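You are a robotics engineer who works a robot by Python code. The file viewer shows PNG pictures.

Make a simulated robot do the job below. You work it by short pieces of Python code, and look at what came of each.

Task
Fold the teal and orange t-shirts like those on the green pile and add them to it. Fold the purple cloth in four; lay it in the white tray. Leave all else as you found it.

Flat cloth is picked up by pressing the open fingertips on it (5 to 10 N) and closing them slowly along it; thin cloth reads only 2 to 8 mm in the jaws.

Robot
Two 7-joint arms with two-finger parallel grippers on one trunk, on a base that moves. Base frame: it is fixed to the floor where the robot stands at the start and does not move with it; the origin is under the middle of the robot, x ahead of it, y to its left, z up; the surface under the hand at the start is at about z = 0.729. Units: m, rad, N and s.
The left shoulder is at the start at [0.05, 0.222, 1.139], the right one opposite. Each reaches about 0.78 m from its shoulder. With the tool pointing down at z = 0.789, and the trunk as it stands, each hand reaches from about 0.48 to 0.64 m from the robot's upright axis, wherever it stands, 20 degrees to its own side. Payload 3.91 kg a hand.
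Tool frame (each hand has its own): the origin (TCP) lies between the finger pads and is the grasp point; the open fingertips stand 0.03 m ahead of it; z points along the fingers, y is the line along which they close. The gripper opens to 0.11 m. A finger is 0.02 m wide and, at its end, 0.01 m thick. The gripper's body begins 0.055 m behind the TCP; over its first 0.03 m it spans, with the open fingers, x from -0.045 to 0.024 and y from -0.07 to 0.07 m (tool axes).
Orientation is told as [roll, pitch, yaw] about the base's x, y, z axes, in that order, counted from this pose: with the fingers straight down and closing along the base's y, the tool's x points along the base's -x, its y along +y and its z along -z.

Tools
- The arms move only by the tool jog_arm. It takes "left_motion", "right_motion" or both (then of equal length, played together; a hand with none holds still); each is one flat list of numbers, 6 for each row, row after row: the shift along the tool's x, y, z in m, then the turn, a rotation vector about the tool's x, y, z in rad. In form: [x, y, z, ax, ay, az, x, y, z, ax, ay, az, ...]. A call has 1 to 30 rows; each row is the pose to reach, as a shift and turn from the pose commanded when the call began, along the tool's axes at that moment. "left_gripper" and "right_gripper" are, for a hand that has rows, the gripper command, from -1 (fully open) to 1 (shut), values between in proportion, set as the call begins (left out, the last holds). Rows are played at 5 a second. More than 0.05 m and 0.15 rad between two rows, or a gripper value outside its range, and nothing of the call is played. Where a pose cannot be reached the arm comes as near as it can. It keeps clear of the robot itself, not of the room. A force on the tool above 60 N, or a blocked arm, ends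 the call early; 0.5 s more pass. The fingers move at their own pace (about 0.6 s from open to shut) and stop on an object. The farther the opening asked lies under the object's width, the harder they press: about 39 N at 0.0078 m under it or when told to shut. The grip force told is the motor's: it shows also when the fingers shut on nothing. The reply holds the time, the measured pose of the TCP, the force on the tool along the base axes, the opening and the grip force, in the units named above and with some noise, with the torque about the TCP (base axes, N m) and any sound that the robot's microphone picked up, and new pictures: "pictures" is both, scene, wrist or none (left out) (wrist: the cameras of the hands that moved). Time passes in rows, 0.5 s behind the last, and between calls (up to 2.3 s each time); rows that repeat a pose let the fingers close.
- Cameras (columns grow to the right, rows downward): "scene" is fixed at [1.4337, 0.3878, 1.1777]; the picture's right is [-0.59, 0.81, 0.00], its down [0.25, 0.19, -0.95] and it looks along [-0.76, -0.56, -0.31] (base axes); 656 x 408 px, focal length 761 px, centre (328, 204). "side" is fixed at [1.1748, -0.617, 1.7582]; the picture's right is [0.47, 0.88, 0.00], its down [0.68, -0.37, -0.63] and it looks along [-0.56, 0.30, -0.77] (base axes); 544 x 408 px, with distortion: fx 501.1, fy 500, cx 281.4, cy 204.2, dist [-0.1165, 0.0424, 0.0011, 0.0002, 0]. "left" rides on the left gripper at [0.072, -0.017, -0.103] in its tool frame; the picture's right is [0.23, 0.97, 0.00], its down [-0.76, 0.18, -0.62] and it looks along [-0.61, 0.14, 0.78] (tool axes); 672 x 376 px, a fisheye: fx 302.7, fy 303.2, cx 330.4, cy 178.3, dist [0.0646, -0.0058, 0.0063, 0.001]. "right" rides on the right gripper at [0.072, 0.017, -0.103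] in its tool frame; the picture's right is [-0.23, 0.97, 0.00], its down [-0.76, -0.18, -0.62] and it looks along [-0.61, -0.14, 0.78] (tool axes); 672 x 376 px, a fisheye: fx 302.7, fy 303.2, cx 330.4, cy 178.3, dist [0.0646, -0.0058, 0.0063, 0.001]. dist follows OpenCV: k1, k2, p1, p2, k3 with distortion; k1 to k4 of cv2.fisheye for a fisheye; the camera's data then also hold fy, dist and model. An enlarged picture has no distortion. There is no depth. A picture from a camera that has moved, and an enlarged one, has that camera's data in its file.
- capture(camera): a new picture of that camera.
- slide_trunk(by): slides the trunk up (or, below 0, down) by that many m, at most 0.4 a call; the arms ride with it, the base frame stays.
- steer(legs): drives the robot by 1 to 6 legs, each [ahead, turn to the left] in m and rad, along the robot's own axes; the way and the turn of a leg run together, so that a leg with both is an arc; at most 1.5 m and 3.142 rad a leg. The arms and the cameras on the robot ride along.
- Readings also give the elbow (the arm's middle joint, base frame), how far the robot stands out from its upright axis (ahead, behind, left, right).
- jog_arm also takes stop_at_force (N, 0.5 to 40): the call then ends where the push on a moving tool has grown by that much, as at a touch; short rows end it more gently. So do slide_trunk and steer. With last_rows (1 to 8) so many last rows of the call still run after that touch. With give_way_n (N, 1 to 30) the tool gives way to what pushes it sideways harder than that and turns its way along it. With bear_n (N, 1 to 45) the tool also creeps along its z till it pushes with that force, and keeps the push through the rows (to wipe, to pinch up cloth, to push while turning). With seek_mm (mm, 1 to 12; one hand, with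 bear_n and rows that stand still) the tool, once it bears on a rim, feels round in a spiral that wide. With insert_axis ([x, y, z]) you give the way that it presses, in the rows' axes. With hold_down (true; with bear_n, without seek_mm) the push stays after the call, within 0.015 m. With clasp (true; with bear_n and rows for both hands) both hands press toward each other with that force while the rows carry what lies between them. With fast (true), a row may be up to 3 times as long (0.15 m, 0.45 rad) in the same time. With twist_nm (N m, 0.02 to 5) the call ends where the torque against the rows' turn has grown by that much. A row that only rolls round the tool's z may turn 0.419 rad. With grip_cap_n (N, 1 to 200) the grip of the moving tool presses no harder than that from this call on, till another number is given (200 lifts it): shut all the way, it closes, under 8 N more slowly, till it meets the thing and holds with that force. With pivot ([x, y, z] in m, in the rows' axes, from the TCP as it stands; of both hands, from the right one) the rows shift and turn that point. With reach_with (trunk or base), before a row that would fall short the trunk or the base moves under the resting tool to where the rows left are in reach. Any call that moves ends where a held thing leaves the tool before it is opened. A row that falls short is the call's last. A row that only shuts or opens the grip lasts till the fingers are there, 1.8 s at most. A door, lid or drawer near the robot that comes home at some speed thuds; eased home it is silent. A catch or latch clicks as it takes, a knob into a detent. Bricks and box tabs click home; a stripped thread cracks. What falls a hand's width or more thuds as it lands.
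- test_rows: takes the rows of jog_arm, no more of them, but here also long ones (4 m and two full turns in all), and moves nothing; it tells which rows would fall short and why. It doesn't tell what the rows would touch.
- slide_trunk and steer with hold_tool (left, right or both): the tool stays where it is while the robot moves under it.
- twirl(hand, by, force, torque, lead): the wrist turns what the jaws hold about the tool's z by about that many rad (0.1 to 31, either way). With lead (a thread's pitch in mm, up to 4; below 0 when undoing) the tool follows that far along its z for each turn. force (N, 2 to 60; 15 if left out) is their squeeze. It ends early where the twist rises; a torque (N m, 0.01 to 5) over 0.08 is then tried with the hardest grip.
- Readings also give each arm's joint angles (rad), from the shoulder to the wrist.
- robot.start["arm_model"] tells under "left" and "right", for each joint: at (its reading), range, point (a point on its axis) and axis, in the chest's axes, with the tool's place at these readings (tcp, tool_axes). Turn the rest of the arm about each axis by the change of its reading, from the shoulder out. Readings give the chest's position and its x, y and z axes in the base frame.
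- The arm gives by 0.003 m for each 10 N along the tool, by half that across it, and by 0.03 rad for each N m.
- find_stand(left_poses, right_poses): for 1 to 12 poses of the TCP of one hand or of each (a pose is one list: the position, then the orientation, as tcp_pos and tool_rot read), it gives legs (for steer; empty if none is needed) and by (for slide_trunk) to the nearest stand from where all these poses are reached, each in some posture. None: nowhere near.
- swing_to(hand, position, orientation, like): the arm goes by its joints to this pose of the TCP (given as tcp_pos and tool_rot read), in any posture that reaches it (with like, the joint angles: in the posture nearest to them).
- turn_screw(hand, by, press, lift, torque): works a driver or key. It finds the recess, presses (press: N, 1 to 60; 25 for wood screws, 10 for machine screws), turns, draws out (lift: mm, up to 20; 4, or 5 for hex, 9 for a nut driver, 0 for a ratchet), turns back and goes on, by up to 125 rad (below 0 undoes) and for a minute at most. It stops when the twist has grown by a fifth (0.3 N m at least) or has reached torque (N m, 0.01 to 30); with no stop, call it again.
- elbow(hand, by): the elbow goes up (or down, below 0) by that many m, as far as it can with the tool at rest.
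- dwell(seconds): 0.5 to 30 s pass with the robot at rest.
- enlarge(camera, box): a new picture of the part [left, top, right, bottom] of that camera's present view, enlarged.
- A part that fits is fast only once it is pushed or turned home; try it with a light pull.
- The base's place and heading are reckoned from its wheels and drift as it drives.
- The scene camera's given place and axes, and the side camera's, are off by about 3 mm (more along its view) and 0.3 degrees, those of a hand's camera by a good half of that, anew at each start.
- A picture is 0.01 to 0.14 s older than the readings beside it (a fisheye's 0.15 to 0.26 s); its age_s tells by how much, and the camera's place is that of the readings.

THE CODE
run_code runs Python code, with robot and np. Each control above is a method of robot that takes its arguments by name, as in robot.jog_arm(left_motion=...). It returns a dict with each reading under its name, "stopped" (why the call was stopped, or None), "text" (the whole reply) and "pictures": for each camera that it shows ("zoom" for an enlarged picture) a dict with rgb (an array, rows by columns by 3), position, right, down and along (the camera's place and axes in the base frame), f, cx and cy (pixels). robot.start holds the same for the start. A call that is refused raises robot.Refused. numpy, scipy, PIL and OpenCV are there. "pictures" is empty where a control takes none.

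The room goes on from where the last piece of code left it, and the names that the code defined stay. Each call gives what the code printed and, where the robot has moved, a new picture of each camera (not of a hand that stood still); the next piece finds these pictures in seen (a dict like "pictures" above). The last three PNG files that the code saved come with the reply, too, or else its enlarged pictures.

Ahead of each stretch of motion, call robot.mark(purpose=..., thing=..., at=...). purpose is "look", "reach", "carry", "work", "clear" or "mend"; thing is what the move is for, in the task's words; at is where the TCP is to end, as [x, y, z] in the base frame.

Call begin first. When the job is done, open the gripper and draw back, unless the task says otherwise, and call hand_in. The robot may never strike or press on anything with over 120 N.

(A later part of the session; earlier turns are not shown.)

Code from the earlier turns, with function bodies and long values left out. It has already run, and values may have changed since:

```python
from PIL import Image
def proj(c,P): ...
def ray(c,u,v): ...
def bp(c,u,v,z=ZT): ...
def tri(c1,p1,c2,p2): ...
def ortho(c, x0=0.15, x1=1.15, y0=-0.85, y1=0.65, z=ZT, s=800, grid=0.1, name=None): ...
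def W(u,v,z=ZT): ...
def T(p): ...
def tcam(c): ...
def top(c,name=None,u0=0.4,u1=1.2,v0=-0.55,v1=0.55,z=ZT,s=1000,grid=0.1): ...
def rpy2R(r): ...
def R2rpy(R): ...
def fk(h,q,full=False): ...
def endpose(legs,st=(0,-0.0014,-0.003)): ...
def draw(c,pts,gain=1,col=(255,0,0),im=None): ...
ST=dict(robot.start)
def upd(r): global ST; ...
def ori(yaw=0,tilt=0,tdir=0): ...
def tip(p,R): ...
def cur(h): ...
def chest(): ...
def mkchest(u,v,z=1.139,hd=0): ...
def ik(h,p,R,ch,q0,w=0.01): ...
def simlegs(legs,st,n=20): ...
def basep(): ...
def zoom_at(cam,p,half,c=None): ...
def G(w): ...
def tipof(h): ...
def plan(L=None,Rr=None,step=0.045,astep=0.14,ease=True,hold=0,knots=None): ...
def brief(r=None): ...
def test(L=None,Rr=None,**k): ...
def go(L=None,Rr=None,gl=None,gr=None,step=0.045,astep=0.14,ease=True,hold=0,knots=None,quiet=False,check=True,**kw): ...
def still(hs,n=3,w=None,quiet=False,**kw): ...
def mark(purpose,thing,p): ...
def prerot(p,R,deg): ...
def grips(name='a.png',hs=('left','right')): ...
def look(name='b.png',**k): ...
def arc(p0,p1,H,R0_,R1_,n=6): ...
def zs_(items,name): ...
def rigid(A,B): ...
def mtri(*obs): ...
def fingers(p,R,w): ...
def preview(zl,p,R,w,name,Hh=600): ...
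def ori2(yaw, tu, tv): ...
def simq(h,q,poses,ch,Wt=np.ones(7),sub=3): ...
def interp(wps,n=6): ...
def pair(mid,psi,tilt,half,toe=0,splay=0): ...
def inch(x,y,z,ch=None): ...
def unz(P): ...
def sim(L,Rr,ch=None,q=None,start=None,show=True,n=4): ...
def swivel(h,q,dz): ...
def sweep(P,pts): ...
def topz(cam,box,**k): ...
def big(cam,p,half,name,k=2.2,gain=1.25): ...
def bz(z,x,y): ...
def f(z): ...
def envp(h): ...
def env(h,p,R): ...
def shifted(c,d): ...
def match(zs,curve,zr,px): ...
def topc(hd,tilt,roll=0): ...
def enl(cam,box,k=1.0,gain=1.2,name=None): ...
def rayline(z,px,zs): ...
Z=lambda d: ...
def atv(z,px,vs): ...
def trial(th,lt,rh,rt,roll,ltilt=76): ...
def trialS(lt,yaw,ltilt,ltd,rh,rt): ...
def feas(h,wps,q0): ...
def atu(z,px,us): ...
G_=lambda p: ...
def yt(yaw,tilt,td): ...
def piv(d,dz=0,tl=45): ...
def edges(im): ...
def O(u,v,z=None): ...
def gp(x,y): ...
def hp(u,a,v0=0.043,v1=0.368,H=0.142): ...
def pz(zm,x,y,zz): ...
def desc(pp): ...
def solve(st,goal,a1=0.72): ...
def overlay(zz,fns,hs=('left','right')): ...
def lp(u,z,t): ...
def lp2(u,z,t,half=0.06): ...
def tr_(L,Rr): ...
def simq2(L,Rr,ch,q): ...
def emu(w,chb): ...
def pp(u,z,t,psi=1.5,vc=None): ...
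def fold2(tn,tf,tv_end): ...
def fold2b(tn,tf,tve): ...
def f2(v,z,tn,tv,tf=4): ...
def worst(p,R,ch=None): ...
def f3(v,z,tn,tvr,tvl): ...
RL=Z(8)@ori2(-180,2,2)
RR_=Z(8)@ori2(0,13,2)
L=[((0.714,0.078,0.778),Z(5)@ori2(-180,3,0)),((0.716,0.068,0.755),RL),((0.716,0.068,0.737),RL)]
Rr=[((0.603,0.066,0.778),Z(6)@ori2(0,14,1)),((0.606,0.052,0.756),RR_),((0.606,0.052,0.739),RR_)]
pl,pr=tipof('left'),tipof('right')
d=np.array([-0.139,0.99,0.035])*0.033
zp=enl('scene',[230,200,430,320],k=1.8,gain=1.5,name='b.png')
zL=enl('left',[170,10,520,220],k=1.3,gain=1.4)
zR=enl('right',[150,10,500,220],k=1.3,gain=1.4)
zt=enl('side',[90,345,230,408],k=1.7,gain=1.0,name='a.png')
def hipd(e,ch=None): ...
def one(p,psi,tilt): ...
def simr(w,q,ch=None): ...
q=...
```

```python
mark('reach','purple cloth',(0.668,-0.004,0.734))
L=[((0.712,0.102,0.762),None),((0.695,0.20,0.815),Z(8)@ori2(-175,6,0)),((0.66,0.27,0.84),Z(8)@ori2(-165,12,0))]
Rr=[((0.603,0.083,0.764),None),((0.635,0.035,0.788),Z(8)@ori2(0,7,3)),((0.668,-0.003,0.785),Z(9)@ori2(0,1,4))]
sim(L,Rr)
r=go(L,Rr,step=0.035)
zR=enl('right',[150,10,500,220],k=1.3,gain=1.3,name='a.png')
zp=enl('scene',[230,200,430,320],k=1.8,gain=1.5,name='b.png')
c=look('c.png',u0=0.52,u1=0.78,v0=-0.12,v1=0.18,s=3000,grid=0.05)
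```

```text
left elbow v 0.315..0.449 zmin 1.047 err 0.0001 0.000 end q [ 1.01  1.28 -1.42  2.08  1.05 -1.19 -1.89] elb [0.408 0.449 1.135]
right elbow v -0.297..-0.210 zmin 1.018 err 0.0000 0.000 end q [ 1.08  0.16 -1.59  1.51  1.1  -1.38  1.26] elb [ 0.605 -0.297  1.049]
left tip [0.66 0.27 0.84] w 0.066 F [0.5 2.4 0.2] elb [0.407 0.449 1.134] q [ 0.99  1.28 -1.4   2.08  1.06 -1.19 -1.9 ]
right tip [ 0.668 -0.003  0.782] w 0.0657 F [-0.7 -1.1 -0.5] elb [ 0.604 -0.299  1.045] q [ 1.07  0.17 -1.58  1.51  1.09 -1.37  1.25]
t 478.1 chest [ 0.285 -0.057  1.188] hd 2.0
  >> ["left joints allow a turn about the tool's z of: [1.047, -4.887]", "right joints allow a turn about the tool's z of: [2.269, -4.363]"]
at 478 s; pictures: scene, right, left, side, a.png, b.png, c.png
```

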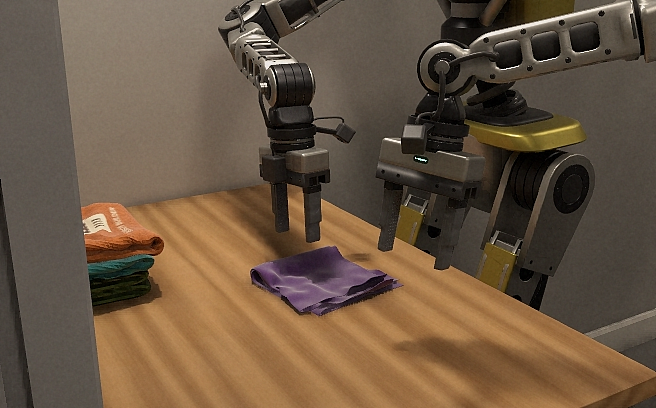

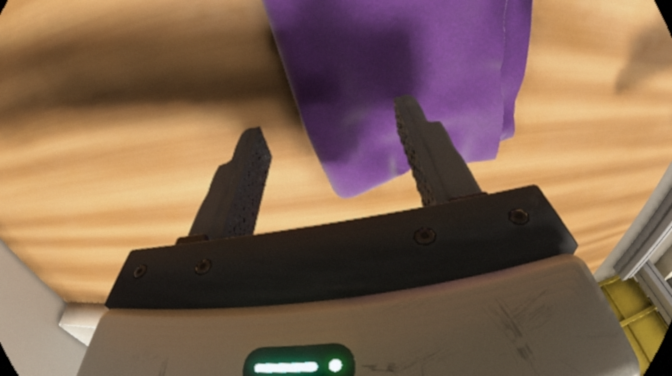

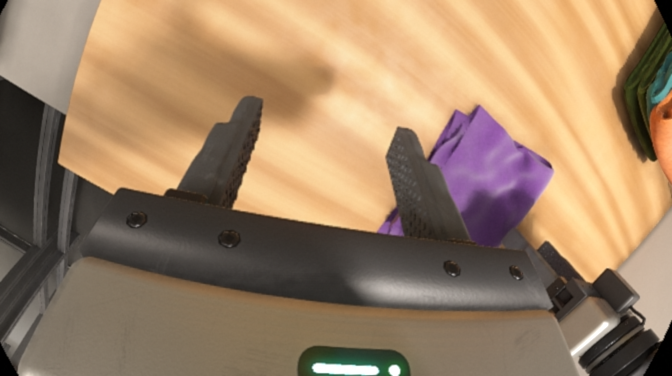

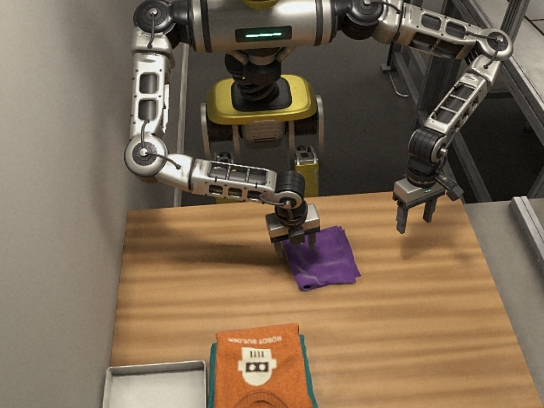

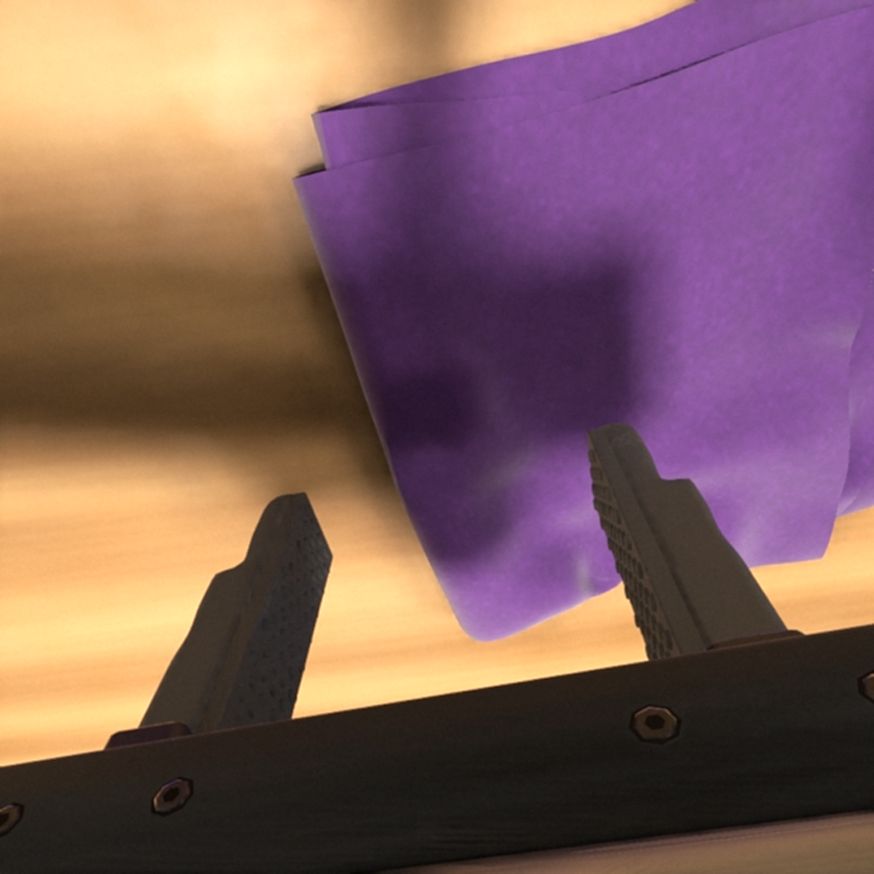

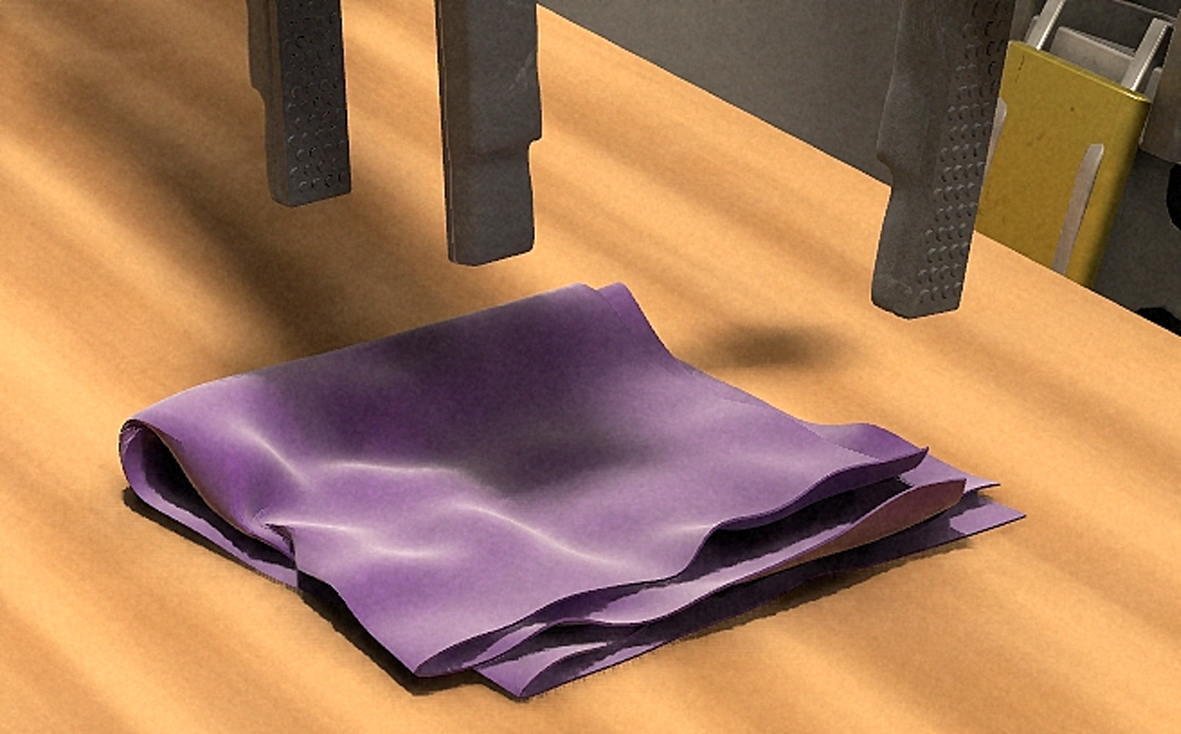

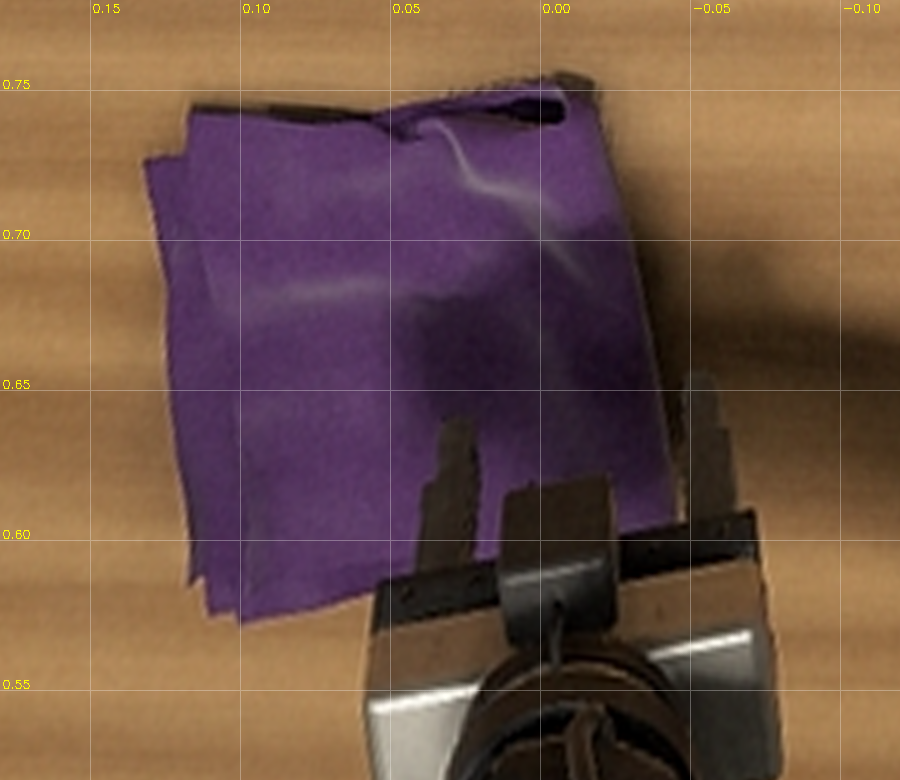

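```python
for p in [(314,113),(296,178),(370,410),(420,550),(470,635)]: print(p,pz(zR,*p,0.739))
for zz in (0.76,0.77):
    print(zz,[pz(zt,*p,zz).tolist() for p in [(122,345),(145,336),(742,283),(765,300),(76,690),(772,690)]])
print('floor',[pz(zt,*p,0.733).tolist() for p in [(160,395),(752,345),(125,690)]])
```

```text
(314, 113) [ 0.594 -0.024  0.739]
(296, 178) [ 0.605 -0.031  0.739]
(370, 410) [ 0.662 -0.022  0.739]
(420, 550) [ 0.712 -0.013  0.739]
(470, 635) [0.753 0.002 0.739]
0.76 [[0.913, -0.438, 0.76], [0.911, -0.431, 0.76], [0.912, -0.241, 0.76], [0.919, -0.234, 0.76], [1.018, -0.438, 0.76], [1.038, -0.232, 0.76]]
0.77 [[0.917, -0.435, 0.77], [0.915, -0.428, 0.77], [0.916, -0.24, 0.77], [0.923, -0.233, 0.77], [1.021, -0.435, 0.77], [1.041, -0.231, 0.77]]
floor [[0.92, -0.432, 0.733], [0.922, -0.241, 0.733], [1.011, -0.432, 0.733]]
at 478 s; pictures: none, as the robot has not moved
```

```python
q2=swivel('right',ST['right_joint angles'],-0.10); print(q2.round(2))
Rq=Z(11)@ori2(0,1,4)
simr([(np.array([0.672,-0.004,0.735]),Rq)],q2)
r=upd(robot.elbow(hand='right',by=-0.10)); brief(r)
r=go(None,[((0.671,-0.004,0.762),Rq),((0.672,-0.004,0.736),Rq)],gr=0.04,step=0.014,quiet=True)
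r=still(('right',),n=4,bear_n=8)
zR=enl('right',[220,30,420,200],k=1.3,gain=1.6,name='a.png')
```

```text
[ 0.59  0.02 -0.97  1.51  0.55 -1.75  0.9 ]
[ 0.672 -0.004  0.735] q [ 0.57  0.02 -1.01  1.37  0.52 -1.61  0.83] elb [ 0.512 -0.26   0.943] hip 0.304 worst -0.289 err 0.000
left tip [0.66 0.27 0.84] w 0.066 F [ 0.4  3.2 -0.1] elb [0.407 0.449 1.134] q [ 0.99  1.28 -1.4   2.08  1.06 -1.19 -1.9 ]
right tip [ 0.669 -0.003  0.781] w 0.0657 F [-0.4  0.  -1.2] elb [ 0.52  -0.264  0.949] q [ 0.6   0.03 -0.99  1.5   0.56 -1.74  0.91]
t 479.6 chest [ 0.285 -0.057  1.188] hd 2.0
left tip [0.66 0.27 0.84] w 0.066 F [0.2 3.3 0.3] elb [0.407 0.449 1.134] q [ 0.99  1.28 -1.4   2.07  1.06 -1.19 -1.9 ]
right tip [ 0.672 -0.003  0.731] w 0.0397 F [-1.9 -2.9  8.8] elb [ 0.514 -0.259  0.945] q [ 0.58  0.01 -1.03  1.35  0.52 -1.6   0.83]
t 481.9 chest [ 0.284 -0.057  1.188] hd 2.0
  >> ["right joints allow a turn about the tool's z of: [1.222, -4.189]"]
at 482 s; pictures: scene, right, side, a.png
```

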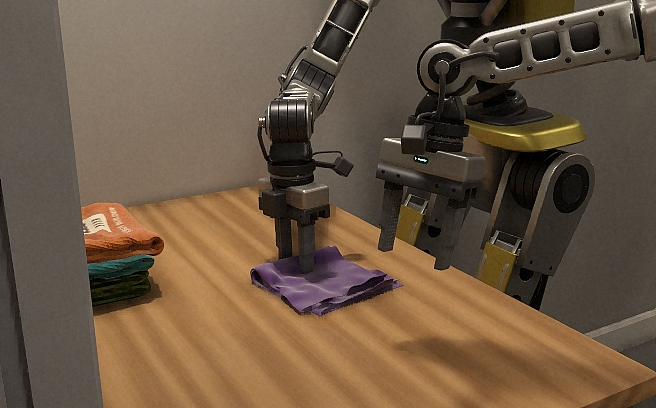

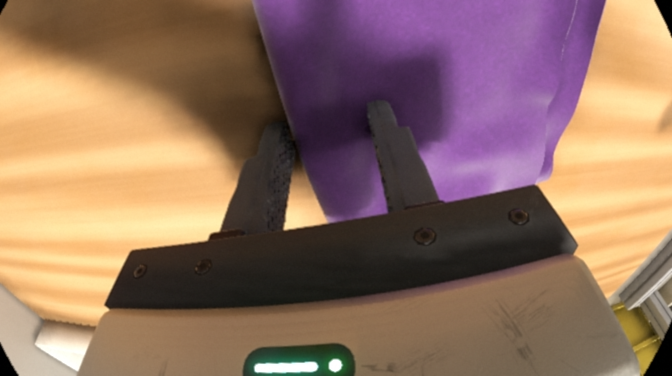

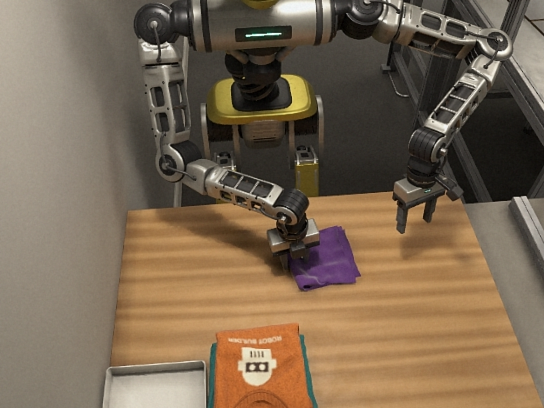

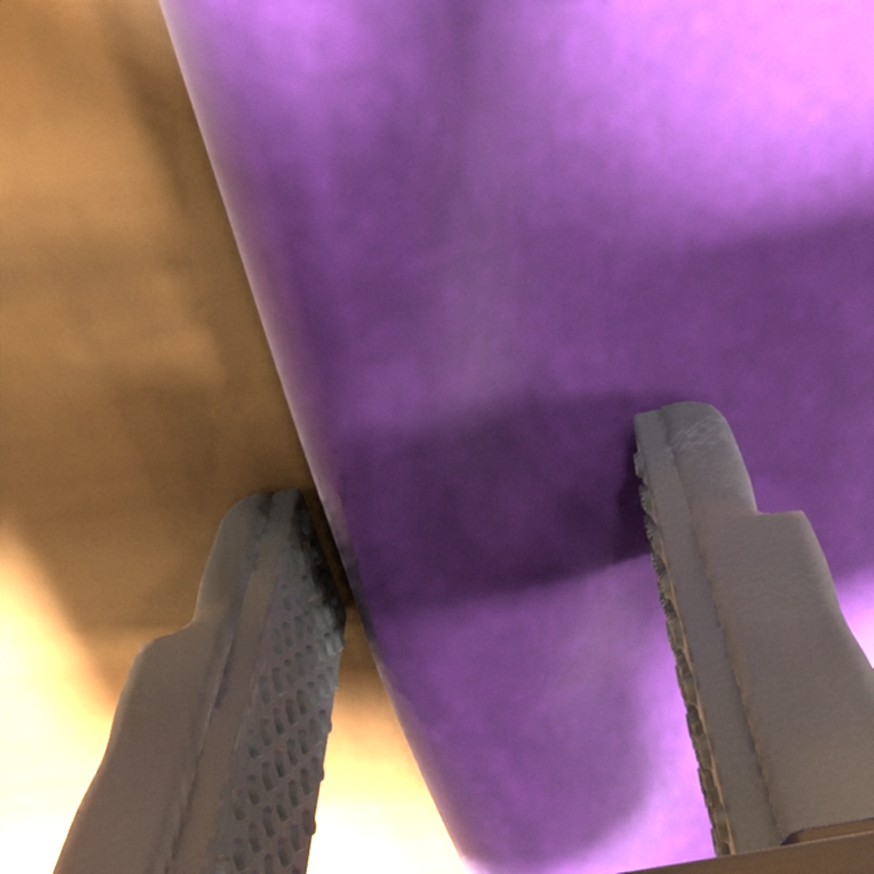

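```python
pr=tipof('right'); d=np.array([-0.19,0.98,0.04])*0.012
r=go(None,[(pr+d,Z(11)@ori2(0,1,5))],gr=0,step=0.0045,ease=False,hold=2,bear_n=8,grip_cap_n=35)
zR=enl('right',[150,10,500,220],k=1.3,gain=1.3,name='a.png')
zp=enl('scene',[230,200,430,320],k=1.8,gain=1.5,name='b.png')
```

```text
left tip [0.66 0.27 0.84] w 0.066 F [-0.4  3.4  0.3] elb [0.407 0.449 1.134] q [ 0.99  1.28 -1.4   2.08  1.06 -1.19 -1.9 ]
right tip [0.67  0.009 0.732] w 0.0099 F [-1.1 -4.   8. ] elb [ 0.511 -0.255  0.943] q [ 0.57  0.   -1.03  1.35  0.53 -1.57  0.83]
t 483.3 chest [ 0.285 -0.058  1.188] hd 2.0
  >> ["right joints allow a turn about the tool's z of: [1.222, -4.189]"]
at 483 s; pictures: scene, right, side, a.png, b.png
```

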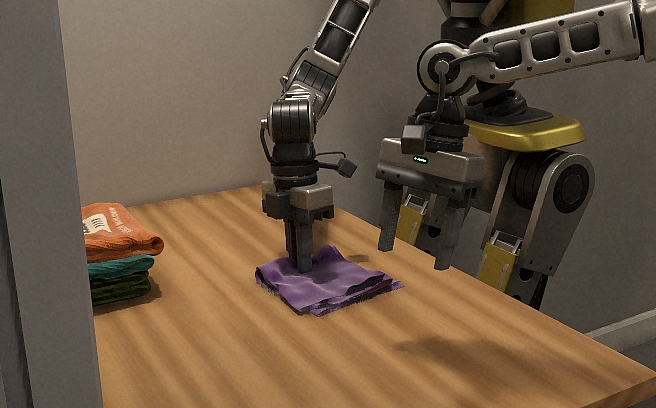

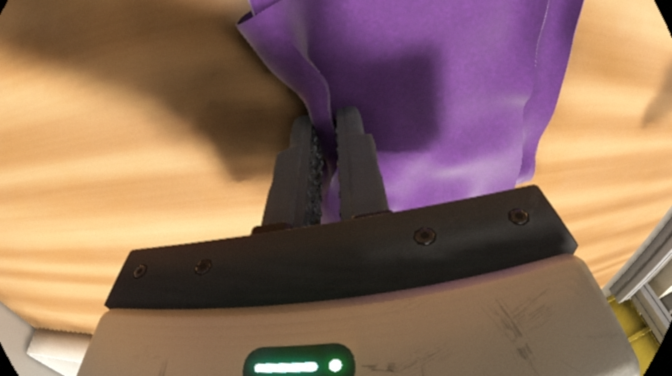

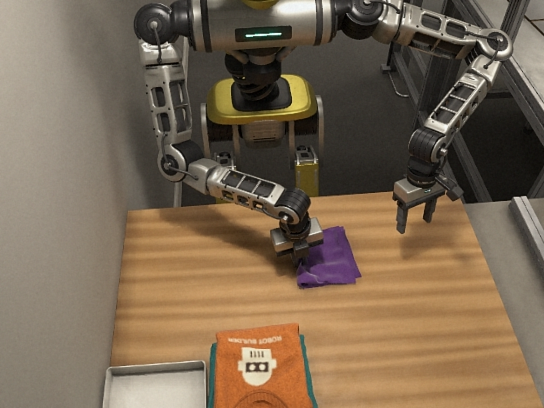

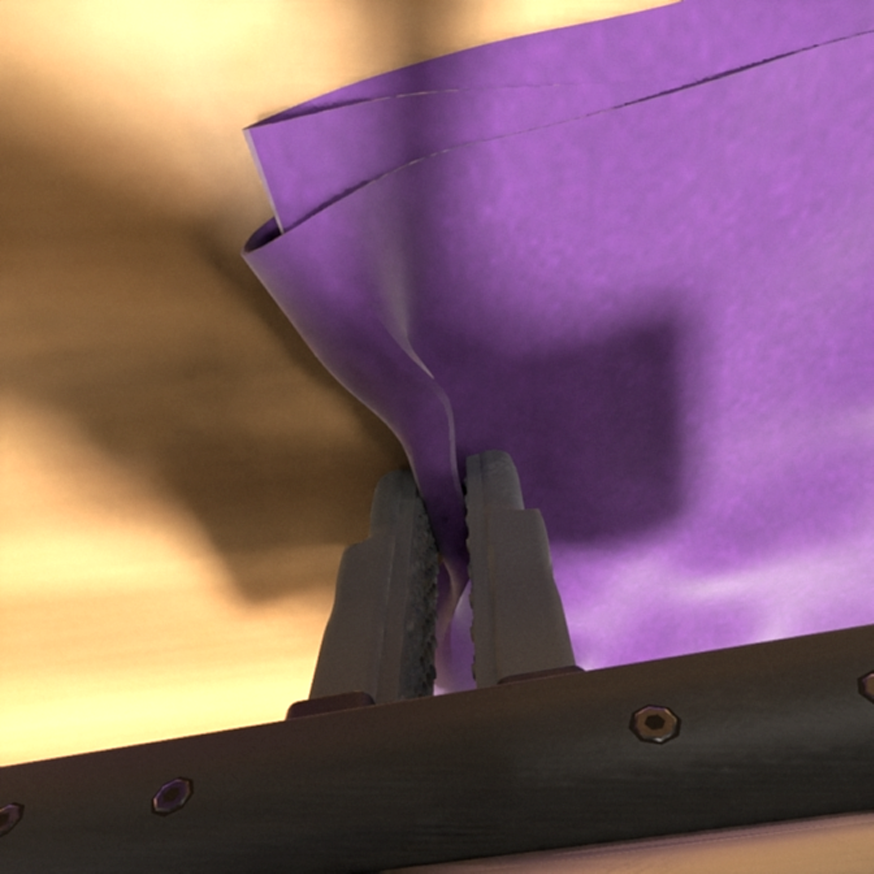

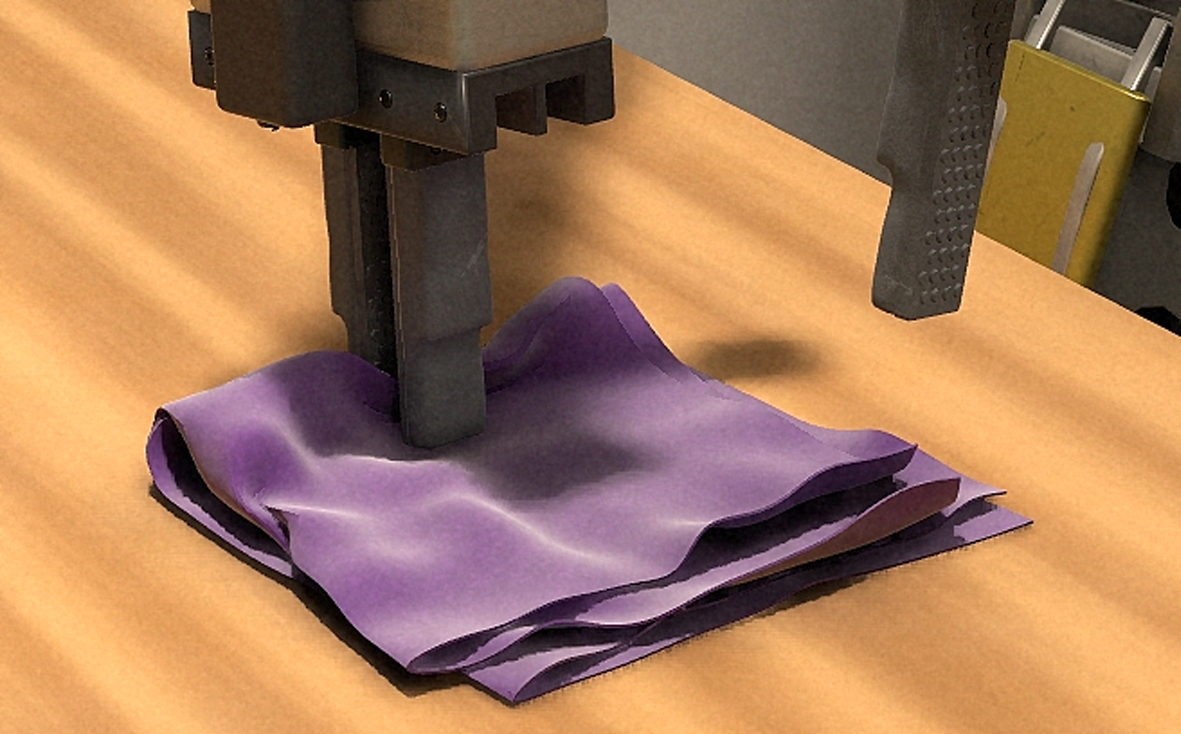

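```python
mark('carry','purple cloth',(0.96,-0.318,0.745))
w=[one((0.674,0.008,0.765),100,9),one((0.695,0.008,0.84),90,20),one((0.775,-0.005,0.93),60,40)]
simr(w,ST['right_joint angles'])
r=go(None,w,step=0.03,astep=0.12)
zp=enl('scene',[130,90,380,300],k=1.7,gain=1.5,name='b.png')
zs=enl('side',[230,200,370,320],k=1.6,gain=1.5,name='a.png')
```

```text
[0.674 0.008 0.765] q [ 0.59  0.02 -0.96  1.43  0.6  -1.64  0.84] elb [ 0.517 -0.261  0.947] hip 0.309 worst -0.298 err 0.000
[0.695 0.008 0.84 ] q [ 0.59  0.06 -0.78  1.61  0.7  -1.7   0.96] elb [ 0.52  -0.275  0.949] hip 0.320 worst -0.342 err 0.000
[ 0.775 -0.005  0.93 ] q [ 0.55  0.05 -0.52  1.77  0.6  -1.54  1.29] elb [ 0.513 -0.278  0.944] hip 0.317 worst -0.398 err 0.000
left tip [0.66 0.27 0.84] w 0.066 F [-0.6  3.3  0.3] elb [0.407 0.449 1.134] q [ 0.99  1.28 -1.4   2.08  1.06 -1.19 -1.9 ]
right tip [ 0.775 -0.005  0.926] w 0.0093 F [-0.9 -2.3 -1.5] elb [ 0.51  -0.276  0.942] q [ 0.54  0.04 -0.51  1.76  0.6  -1.54  1.27]
t 485.9 chest [ 0.285 -0.057  1.188] hd 2.0
  >> ["right joints allow a turn about the tool's z of: [1.047, -4.887]"]
at 486 s; pictures: scene, right, side, b.png, a.png
```

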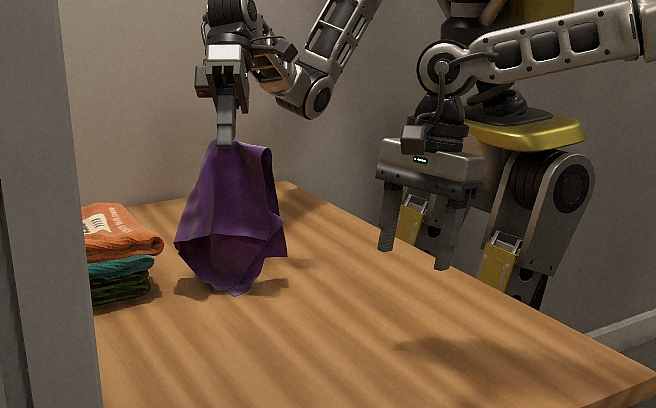

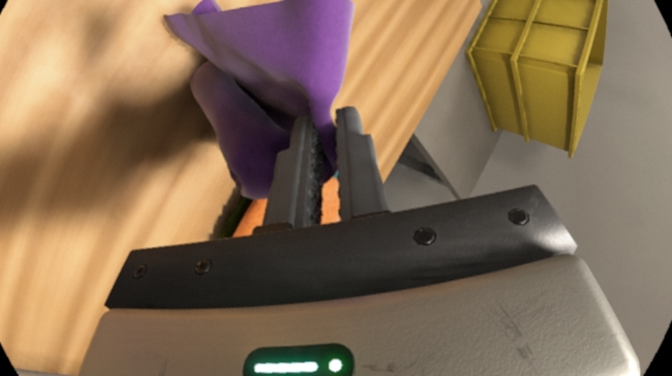

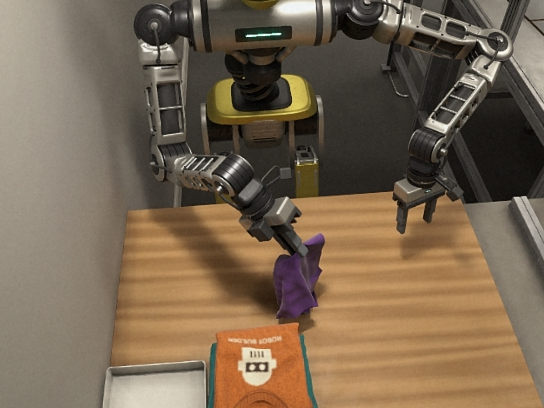

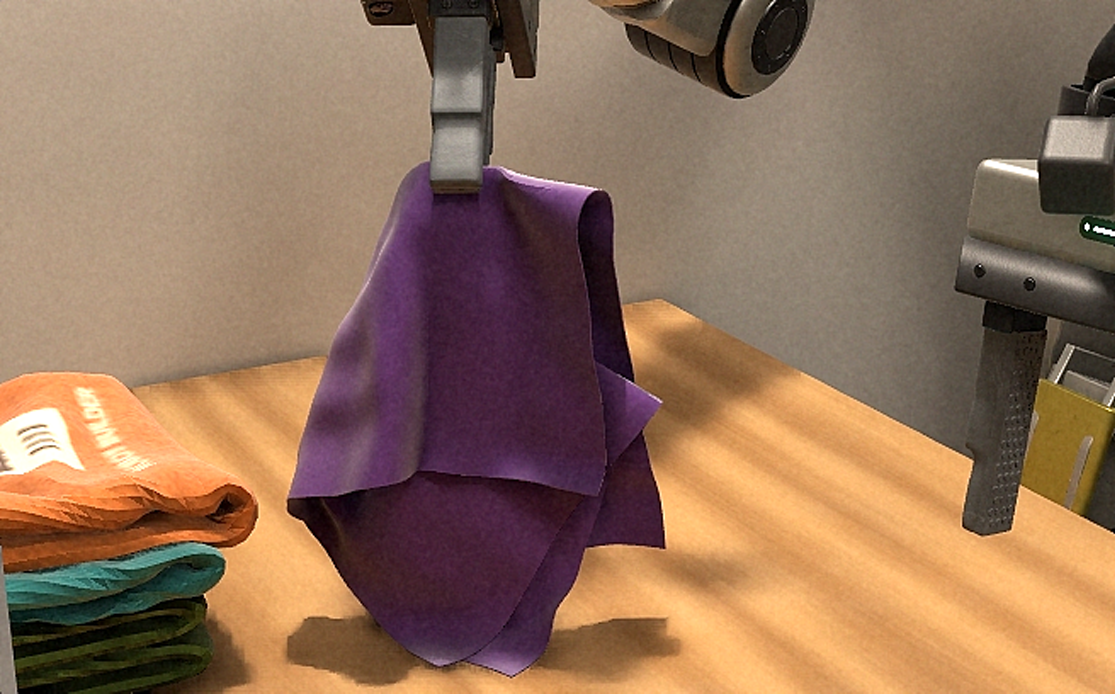

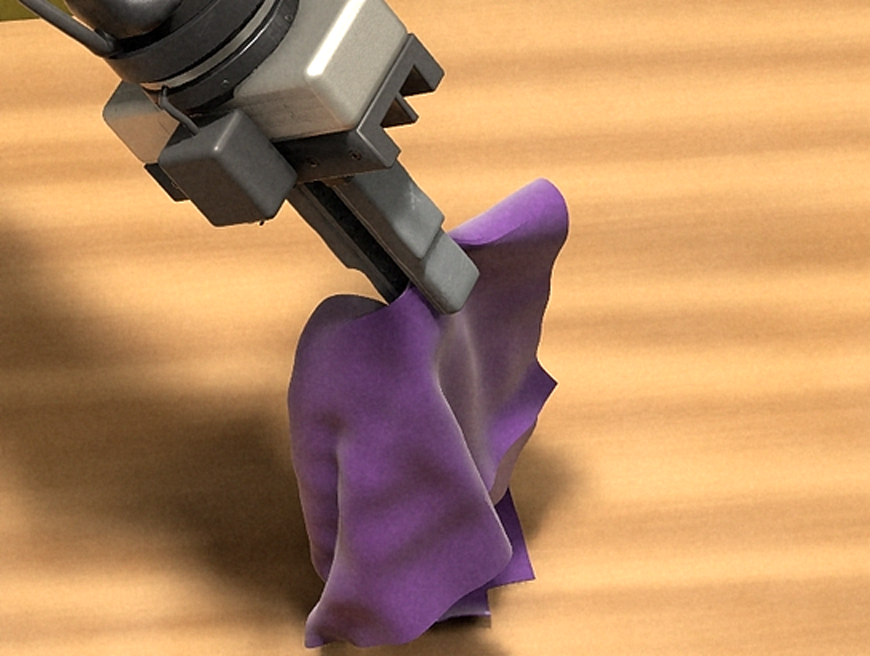

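```python
mark('mend','purple cloth',(0.66,-0.07,0.745))
w=[one((0.73,0.07,0.925),72,42),one((0.705,0.055,0.885),76,40),one((0.68,-0.005,0.81),78,32),one((0.665,-0.05,0.762),78,22),one((0.66,-0.065,0.745),78,16)]
simr(w,ST['right_joint angles']); test(None,w,step=0.03)
```

```text
[0.73  0.07  0.925] q [ 0.54 -0.06 -0.63  1.72  0.62 -1.49  1.2 ] elb [ 0.507 -0.244  0.942] hip 0.290 worst -0.351 err 0.000
[0.705 0.055 0.885] q [ 0.45  0.01 -0.66  1.75  0.65 -1.47  1.12] elb [ 0.486 -0.264  0.927] hip 0.288 worst -0.363 err 0.000
[ 0.68  -0.005  0.81 ] q [ 0.33  0.16 -0.68  1.78  0.65 -1.45  1.03] elb [ 0.455 -0.309  0.914] hip 0.304 worst -0.393 err 0.000
[ 0.665 -0.05   0.762] q [ 0.3   0.23 -0.72  1.75  0.58 -1.49  1.03] elb [ 0.445 -0.329  0.913] hip 0.316 worst -0.4 err 0.000
[ 0.66  -0.065  0.745] q [ 0.31  0.23 -0.76  1.72  0.53 -1.54  1.05] elb [ 0.448 -0.329  0.914] hip 0.317 worst -0.392 err 0.000
{'right': 12} every row is in reach
at 487 s; pictures: scene, side
```

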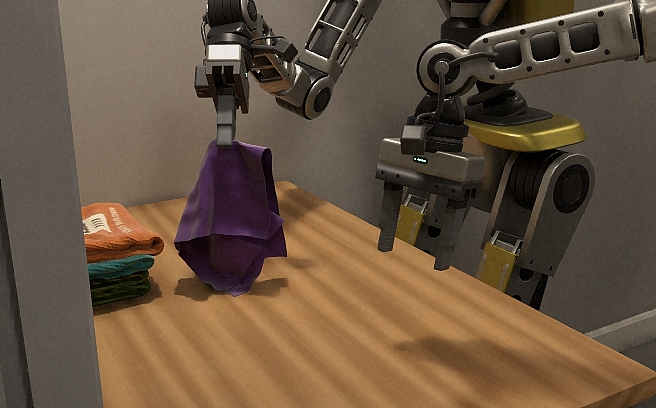

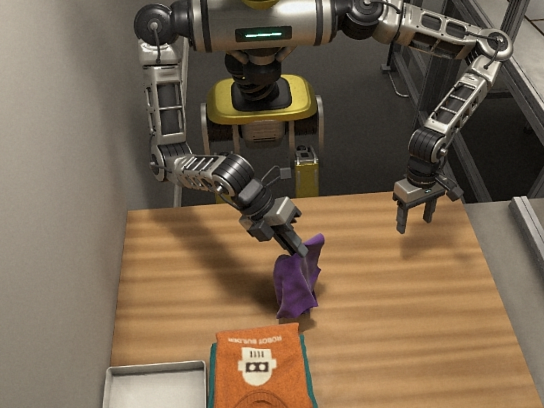

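```python
w=[one((0.735,0.07,0.925),72,42),one((0.712,0.06,0.888),76,40),one((0.69,0.002,0.815),78,32),one((0.677,-0.04,0.765),78,22),one((0.673,-0.052,0.746),78,16)]
r=go(None,w,step=0.028)
zp=enl('scene',[200,200,420,330],k=1.8,gain=1.5,name='b.png')
c=look('c.png',u0=0.52,u1=0.85,v0=-0.15,v1=0.22,s=2500,grid=0.05)
zR=enl('right',[200,0,600,230],k=1.3,gain=1.3,name='a.png')
```

```text
left tip [0.66 0.27 0.84] w 0.066 F [-0.8  3.1  0.4] elb [0.407 0.449 1.133] q [ 0.99  1.28 -1.4   2.08  1.06 -1.2  -1.9 ]
right tip [ 0.673 -0.051  0.746] w 0.0093 F [-0.3 -0.9 -1.3] elb [ 0.462 -0.317  0.917] q [ 0.36  0.19 -0.78  1.65  0.53 -1.53  1.05]
t 490.1 chest [ 0.285 -0.057  1.188] hd 2.0
  >> ["right joints allow a turn about the tool's z of: [1.222, -4.712]"]
at 490 s; pictures: scene, right, side, b.png, c.png, a.png
```

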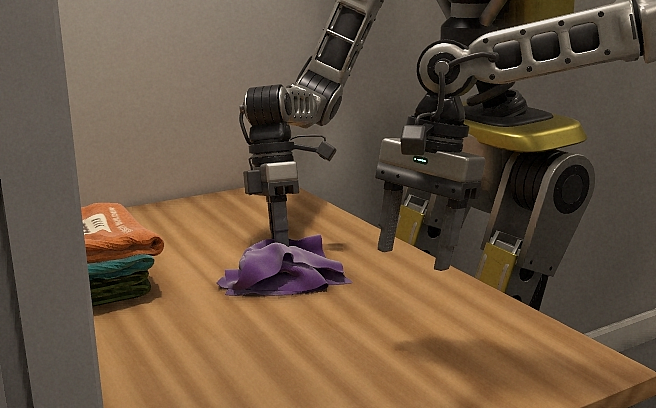

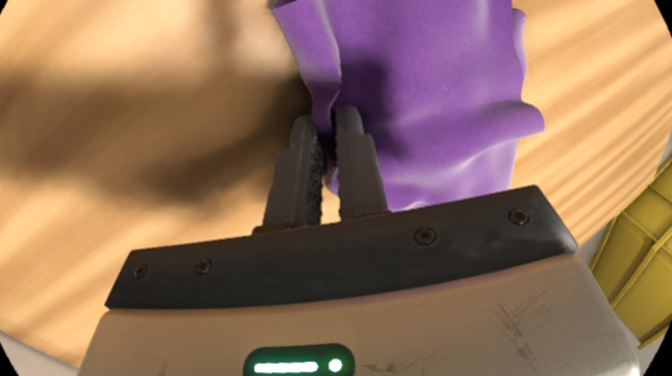

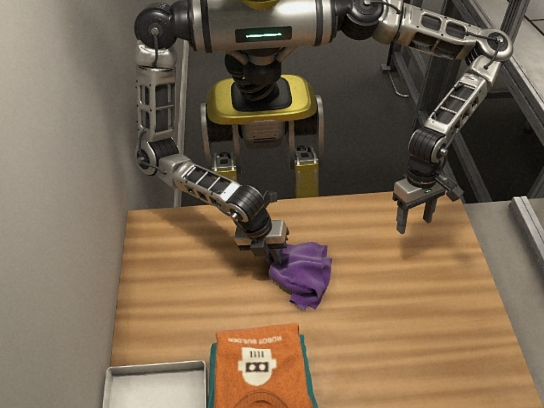

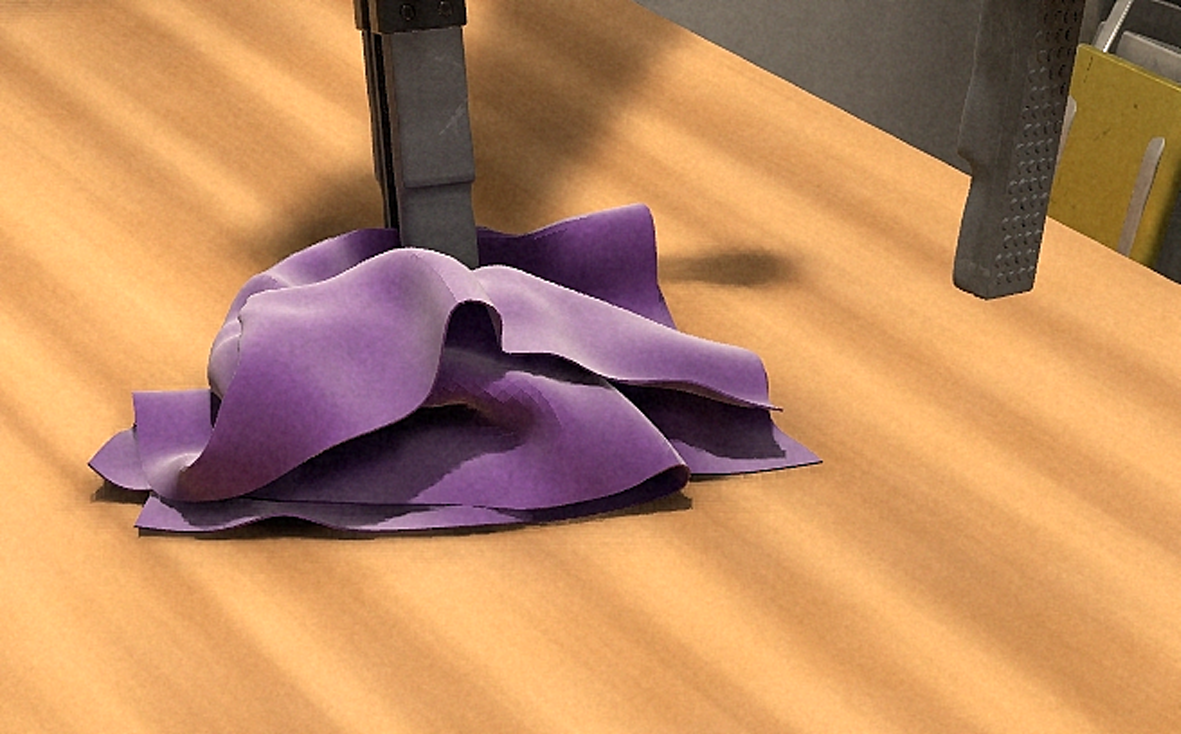

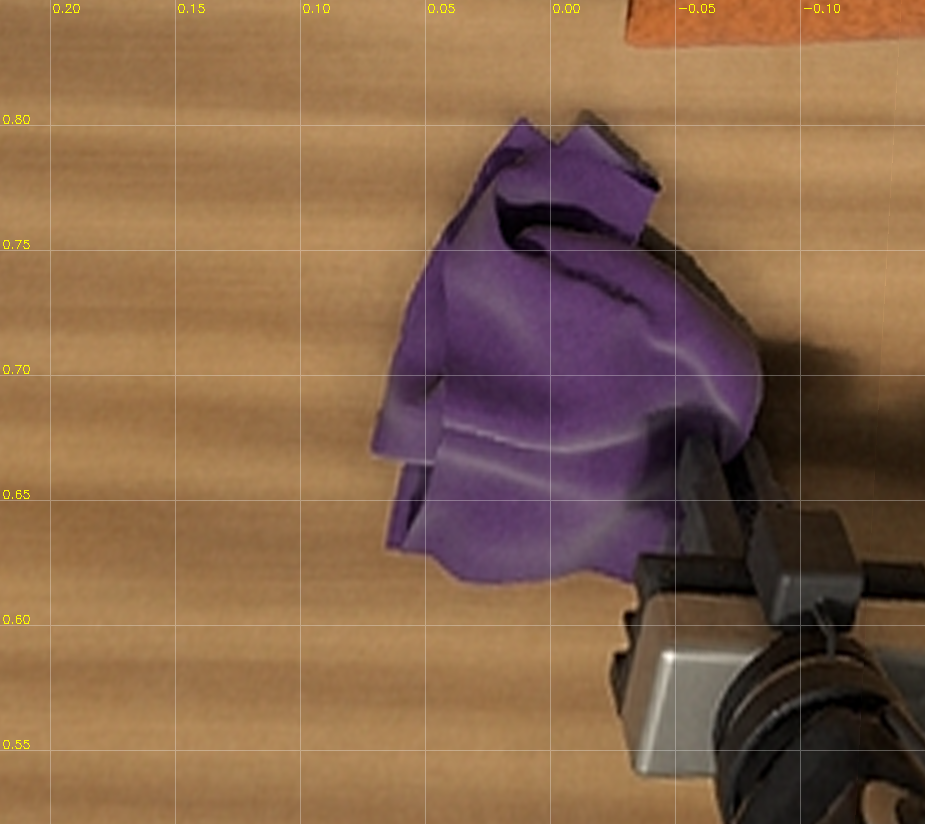

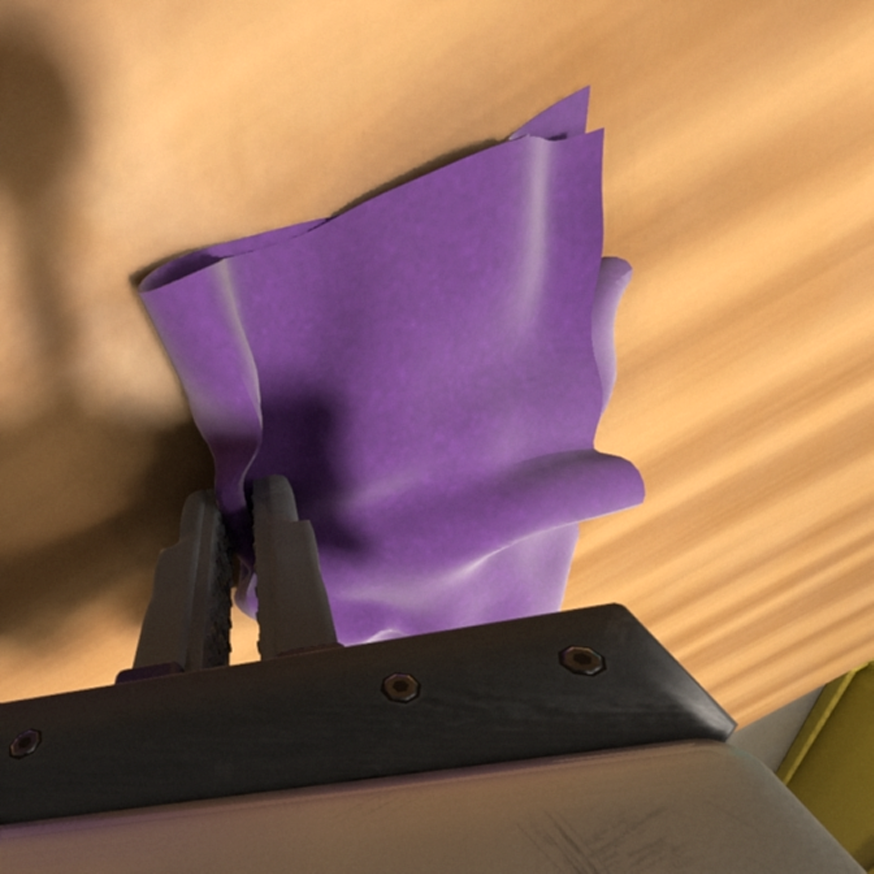

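```python
print('A',mtri(bz(zR,603,129),bz(zp,781,409)),'B',mtri(bz(zR,590,86),bz(zp,822,462)),'ridge',mtri(bz(zR,535,137),bz(zp,757,352)))
print('B edge',pz(zR,510,138,0.731),pz(zR,330,217,0.732),pz(zR,140,290,0.745))
q=ST['right_joint angles']
w=[(np.array([0.672,-0.052,0.785]),ori(-5,8,78)),(np.array([0.655,0.0,0.80]),ori(40,0,0)),(np.array([0.645,0.05,0.785]),ori(95,0,0)),(np.array([0.645,0.05,0.732]),ori(95,0,0))]
q=simr(w,q); print('peel')
w=[(np.array([0.645,0.04,0.78]),ori(80,0,0)),(np.array([0.655,-0.02,0.83]),ori(20,8,0)),(np.array([0.65,-0.10,0.83]),ori(-40,15,0)),(np.array([0.635,-0.16,0.80]),ori(-90,15,0))]
q=simr(w,q)
```

```text
A (array([0.634, 0.069, 0.746]), [0.0046, 0.0046]) B (array([0.627, 0.077, 0.733]), [0.0045, 0.0045]) ridge (array([0.627, 0.045, 0.752]), [0.0048, 0.0048])
B edge [0.625 0.058 0.731] [0.619 0.006 0.732] [ 0.609 -0.048  0.745]
[ 0.672 -0.052  0.785] q [ 0.49  0.15 -0.84  1.68  0.53 -1.75  1.04] elb [ 0.494 -0.303  0.932] hip 0.322 worst -0.358 err 0.000
[0.655 0.    0.8  ] q [ 0.7   0.02 -1.1   1.53  0.64 -1.82  0.5 ] elb [ 0.541 -0.259  0.966] hip 0.326 worst -0.283 err 0.000
[0.645 0.05  0.785] q [ 0.84 -0.08 -1.32  1.35  0.79 -1.65 -0.32] elb [ 0.564 -0.227  0.995] hip 0.327 worst -0.233 err 0.000
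[0.645 0.05  0.732] q [ 0.78 -0.1  -1.37  1.21  0.75 -1.52 -0.37] elb [ 0.551 -0.221  0.982] hip 0.313 worst -0.225 err 0.000
peel
[0.645 0.04  0.78 ] q [ 0.8  -0.06 -1.28  1.38  0.74 -1.68 -0.09] elb [ 0.557 -0.234  0.984] hip 0.324 worst -0.243 err 0.000
[ 0.655 -0.02   0.83 ] q [ 0.63  0.07 -1.05  1.75  0.48 -1.91  0.85] elb [ 0.526 -0.274  0.953] hip 0.325 worst -0.308 err 0.000
[ 0.65 -0.1   0.83] q [ 0.31  0.18 -0.8   2.04  0.17 -1.96  1.59] elb [ 0.448 -0.312  0.911] hip 0.302 worst -0.389 err 0.000
[ 0.635 -0.16   0.8  ] q [ 0.01  0.14 -0.51  2.14 -0.01 -1.85  2.13] elb [ 0.363 -0.31   0.892] hip 0.264 worst -0.445 err 0.000
at 490 s; pictures: none, as the robot has not moved
```

```python
mark('mend','purple cloth',(0.648,0.05,0.733))
w=[(np.array([0.672,-0.054,0.782]),ori(-10,11,78)),(np.array([0.657,0.0,0.80]),ori(40,3,0)),(np.array([0.646,0.048,0.79]),ori(86,2,0))]
r=go(None,w,gr=0.028,step=0.03,astep=0.14)
zR=enl('right',[180,10,480,220],k=1.3,gain=1.4,name='a.png')
zp=enl('scene',[280,235,380,300],k=1.6,gain=1.5,name='b.png')
```

```text
left tip [0.66 0.27 0.84] w 0.066 F [-0.7  2.9  0.4] elb [0.407 0.449 1.133] q [ 0.99  1.28 -1.4   2.08  1.06 -1.2  -1.9 ]
right tip [0.647 0.048 0.79 ] w 0.0285 F [-1.1 -1.1 -0.3] elb [ 0.561 -0.227  0.991] q [ 0.82 -0.08 -1.3   1.38  0.74 -1.69 -0.16]
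t 493.5 chest [ 0.285 -0.057  1.188] hd 2.0
  >> ["right joints allow a turn about the tool's z of: [2.269, -2.967]"]
at 493 s; pictures: scene, right, side, a.png, b.png
```

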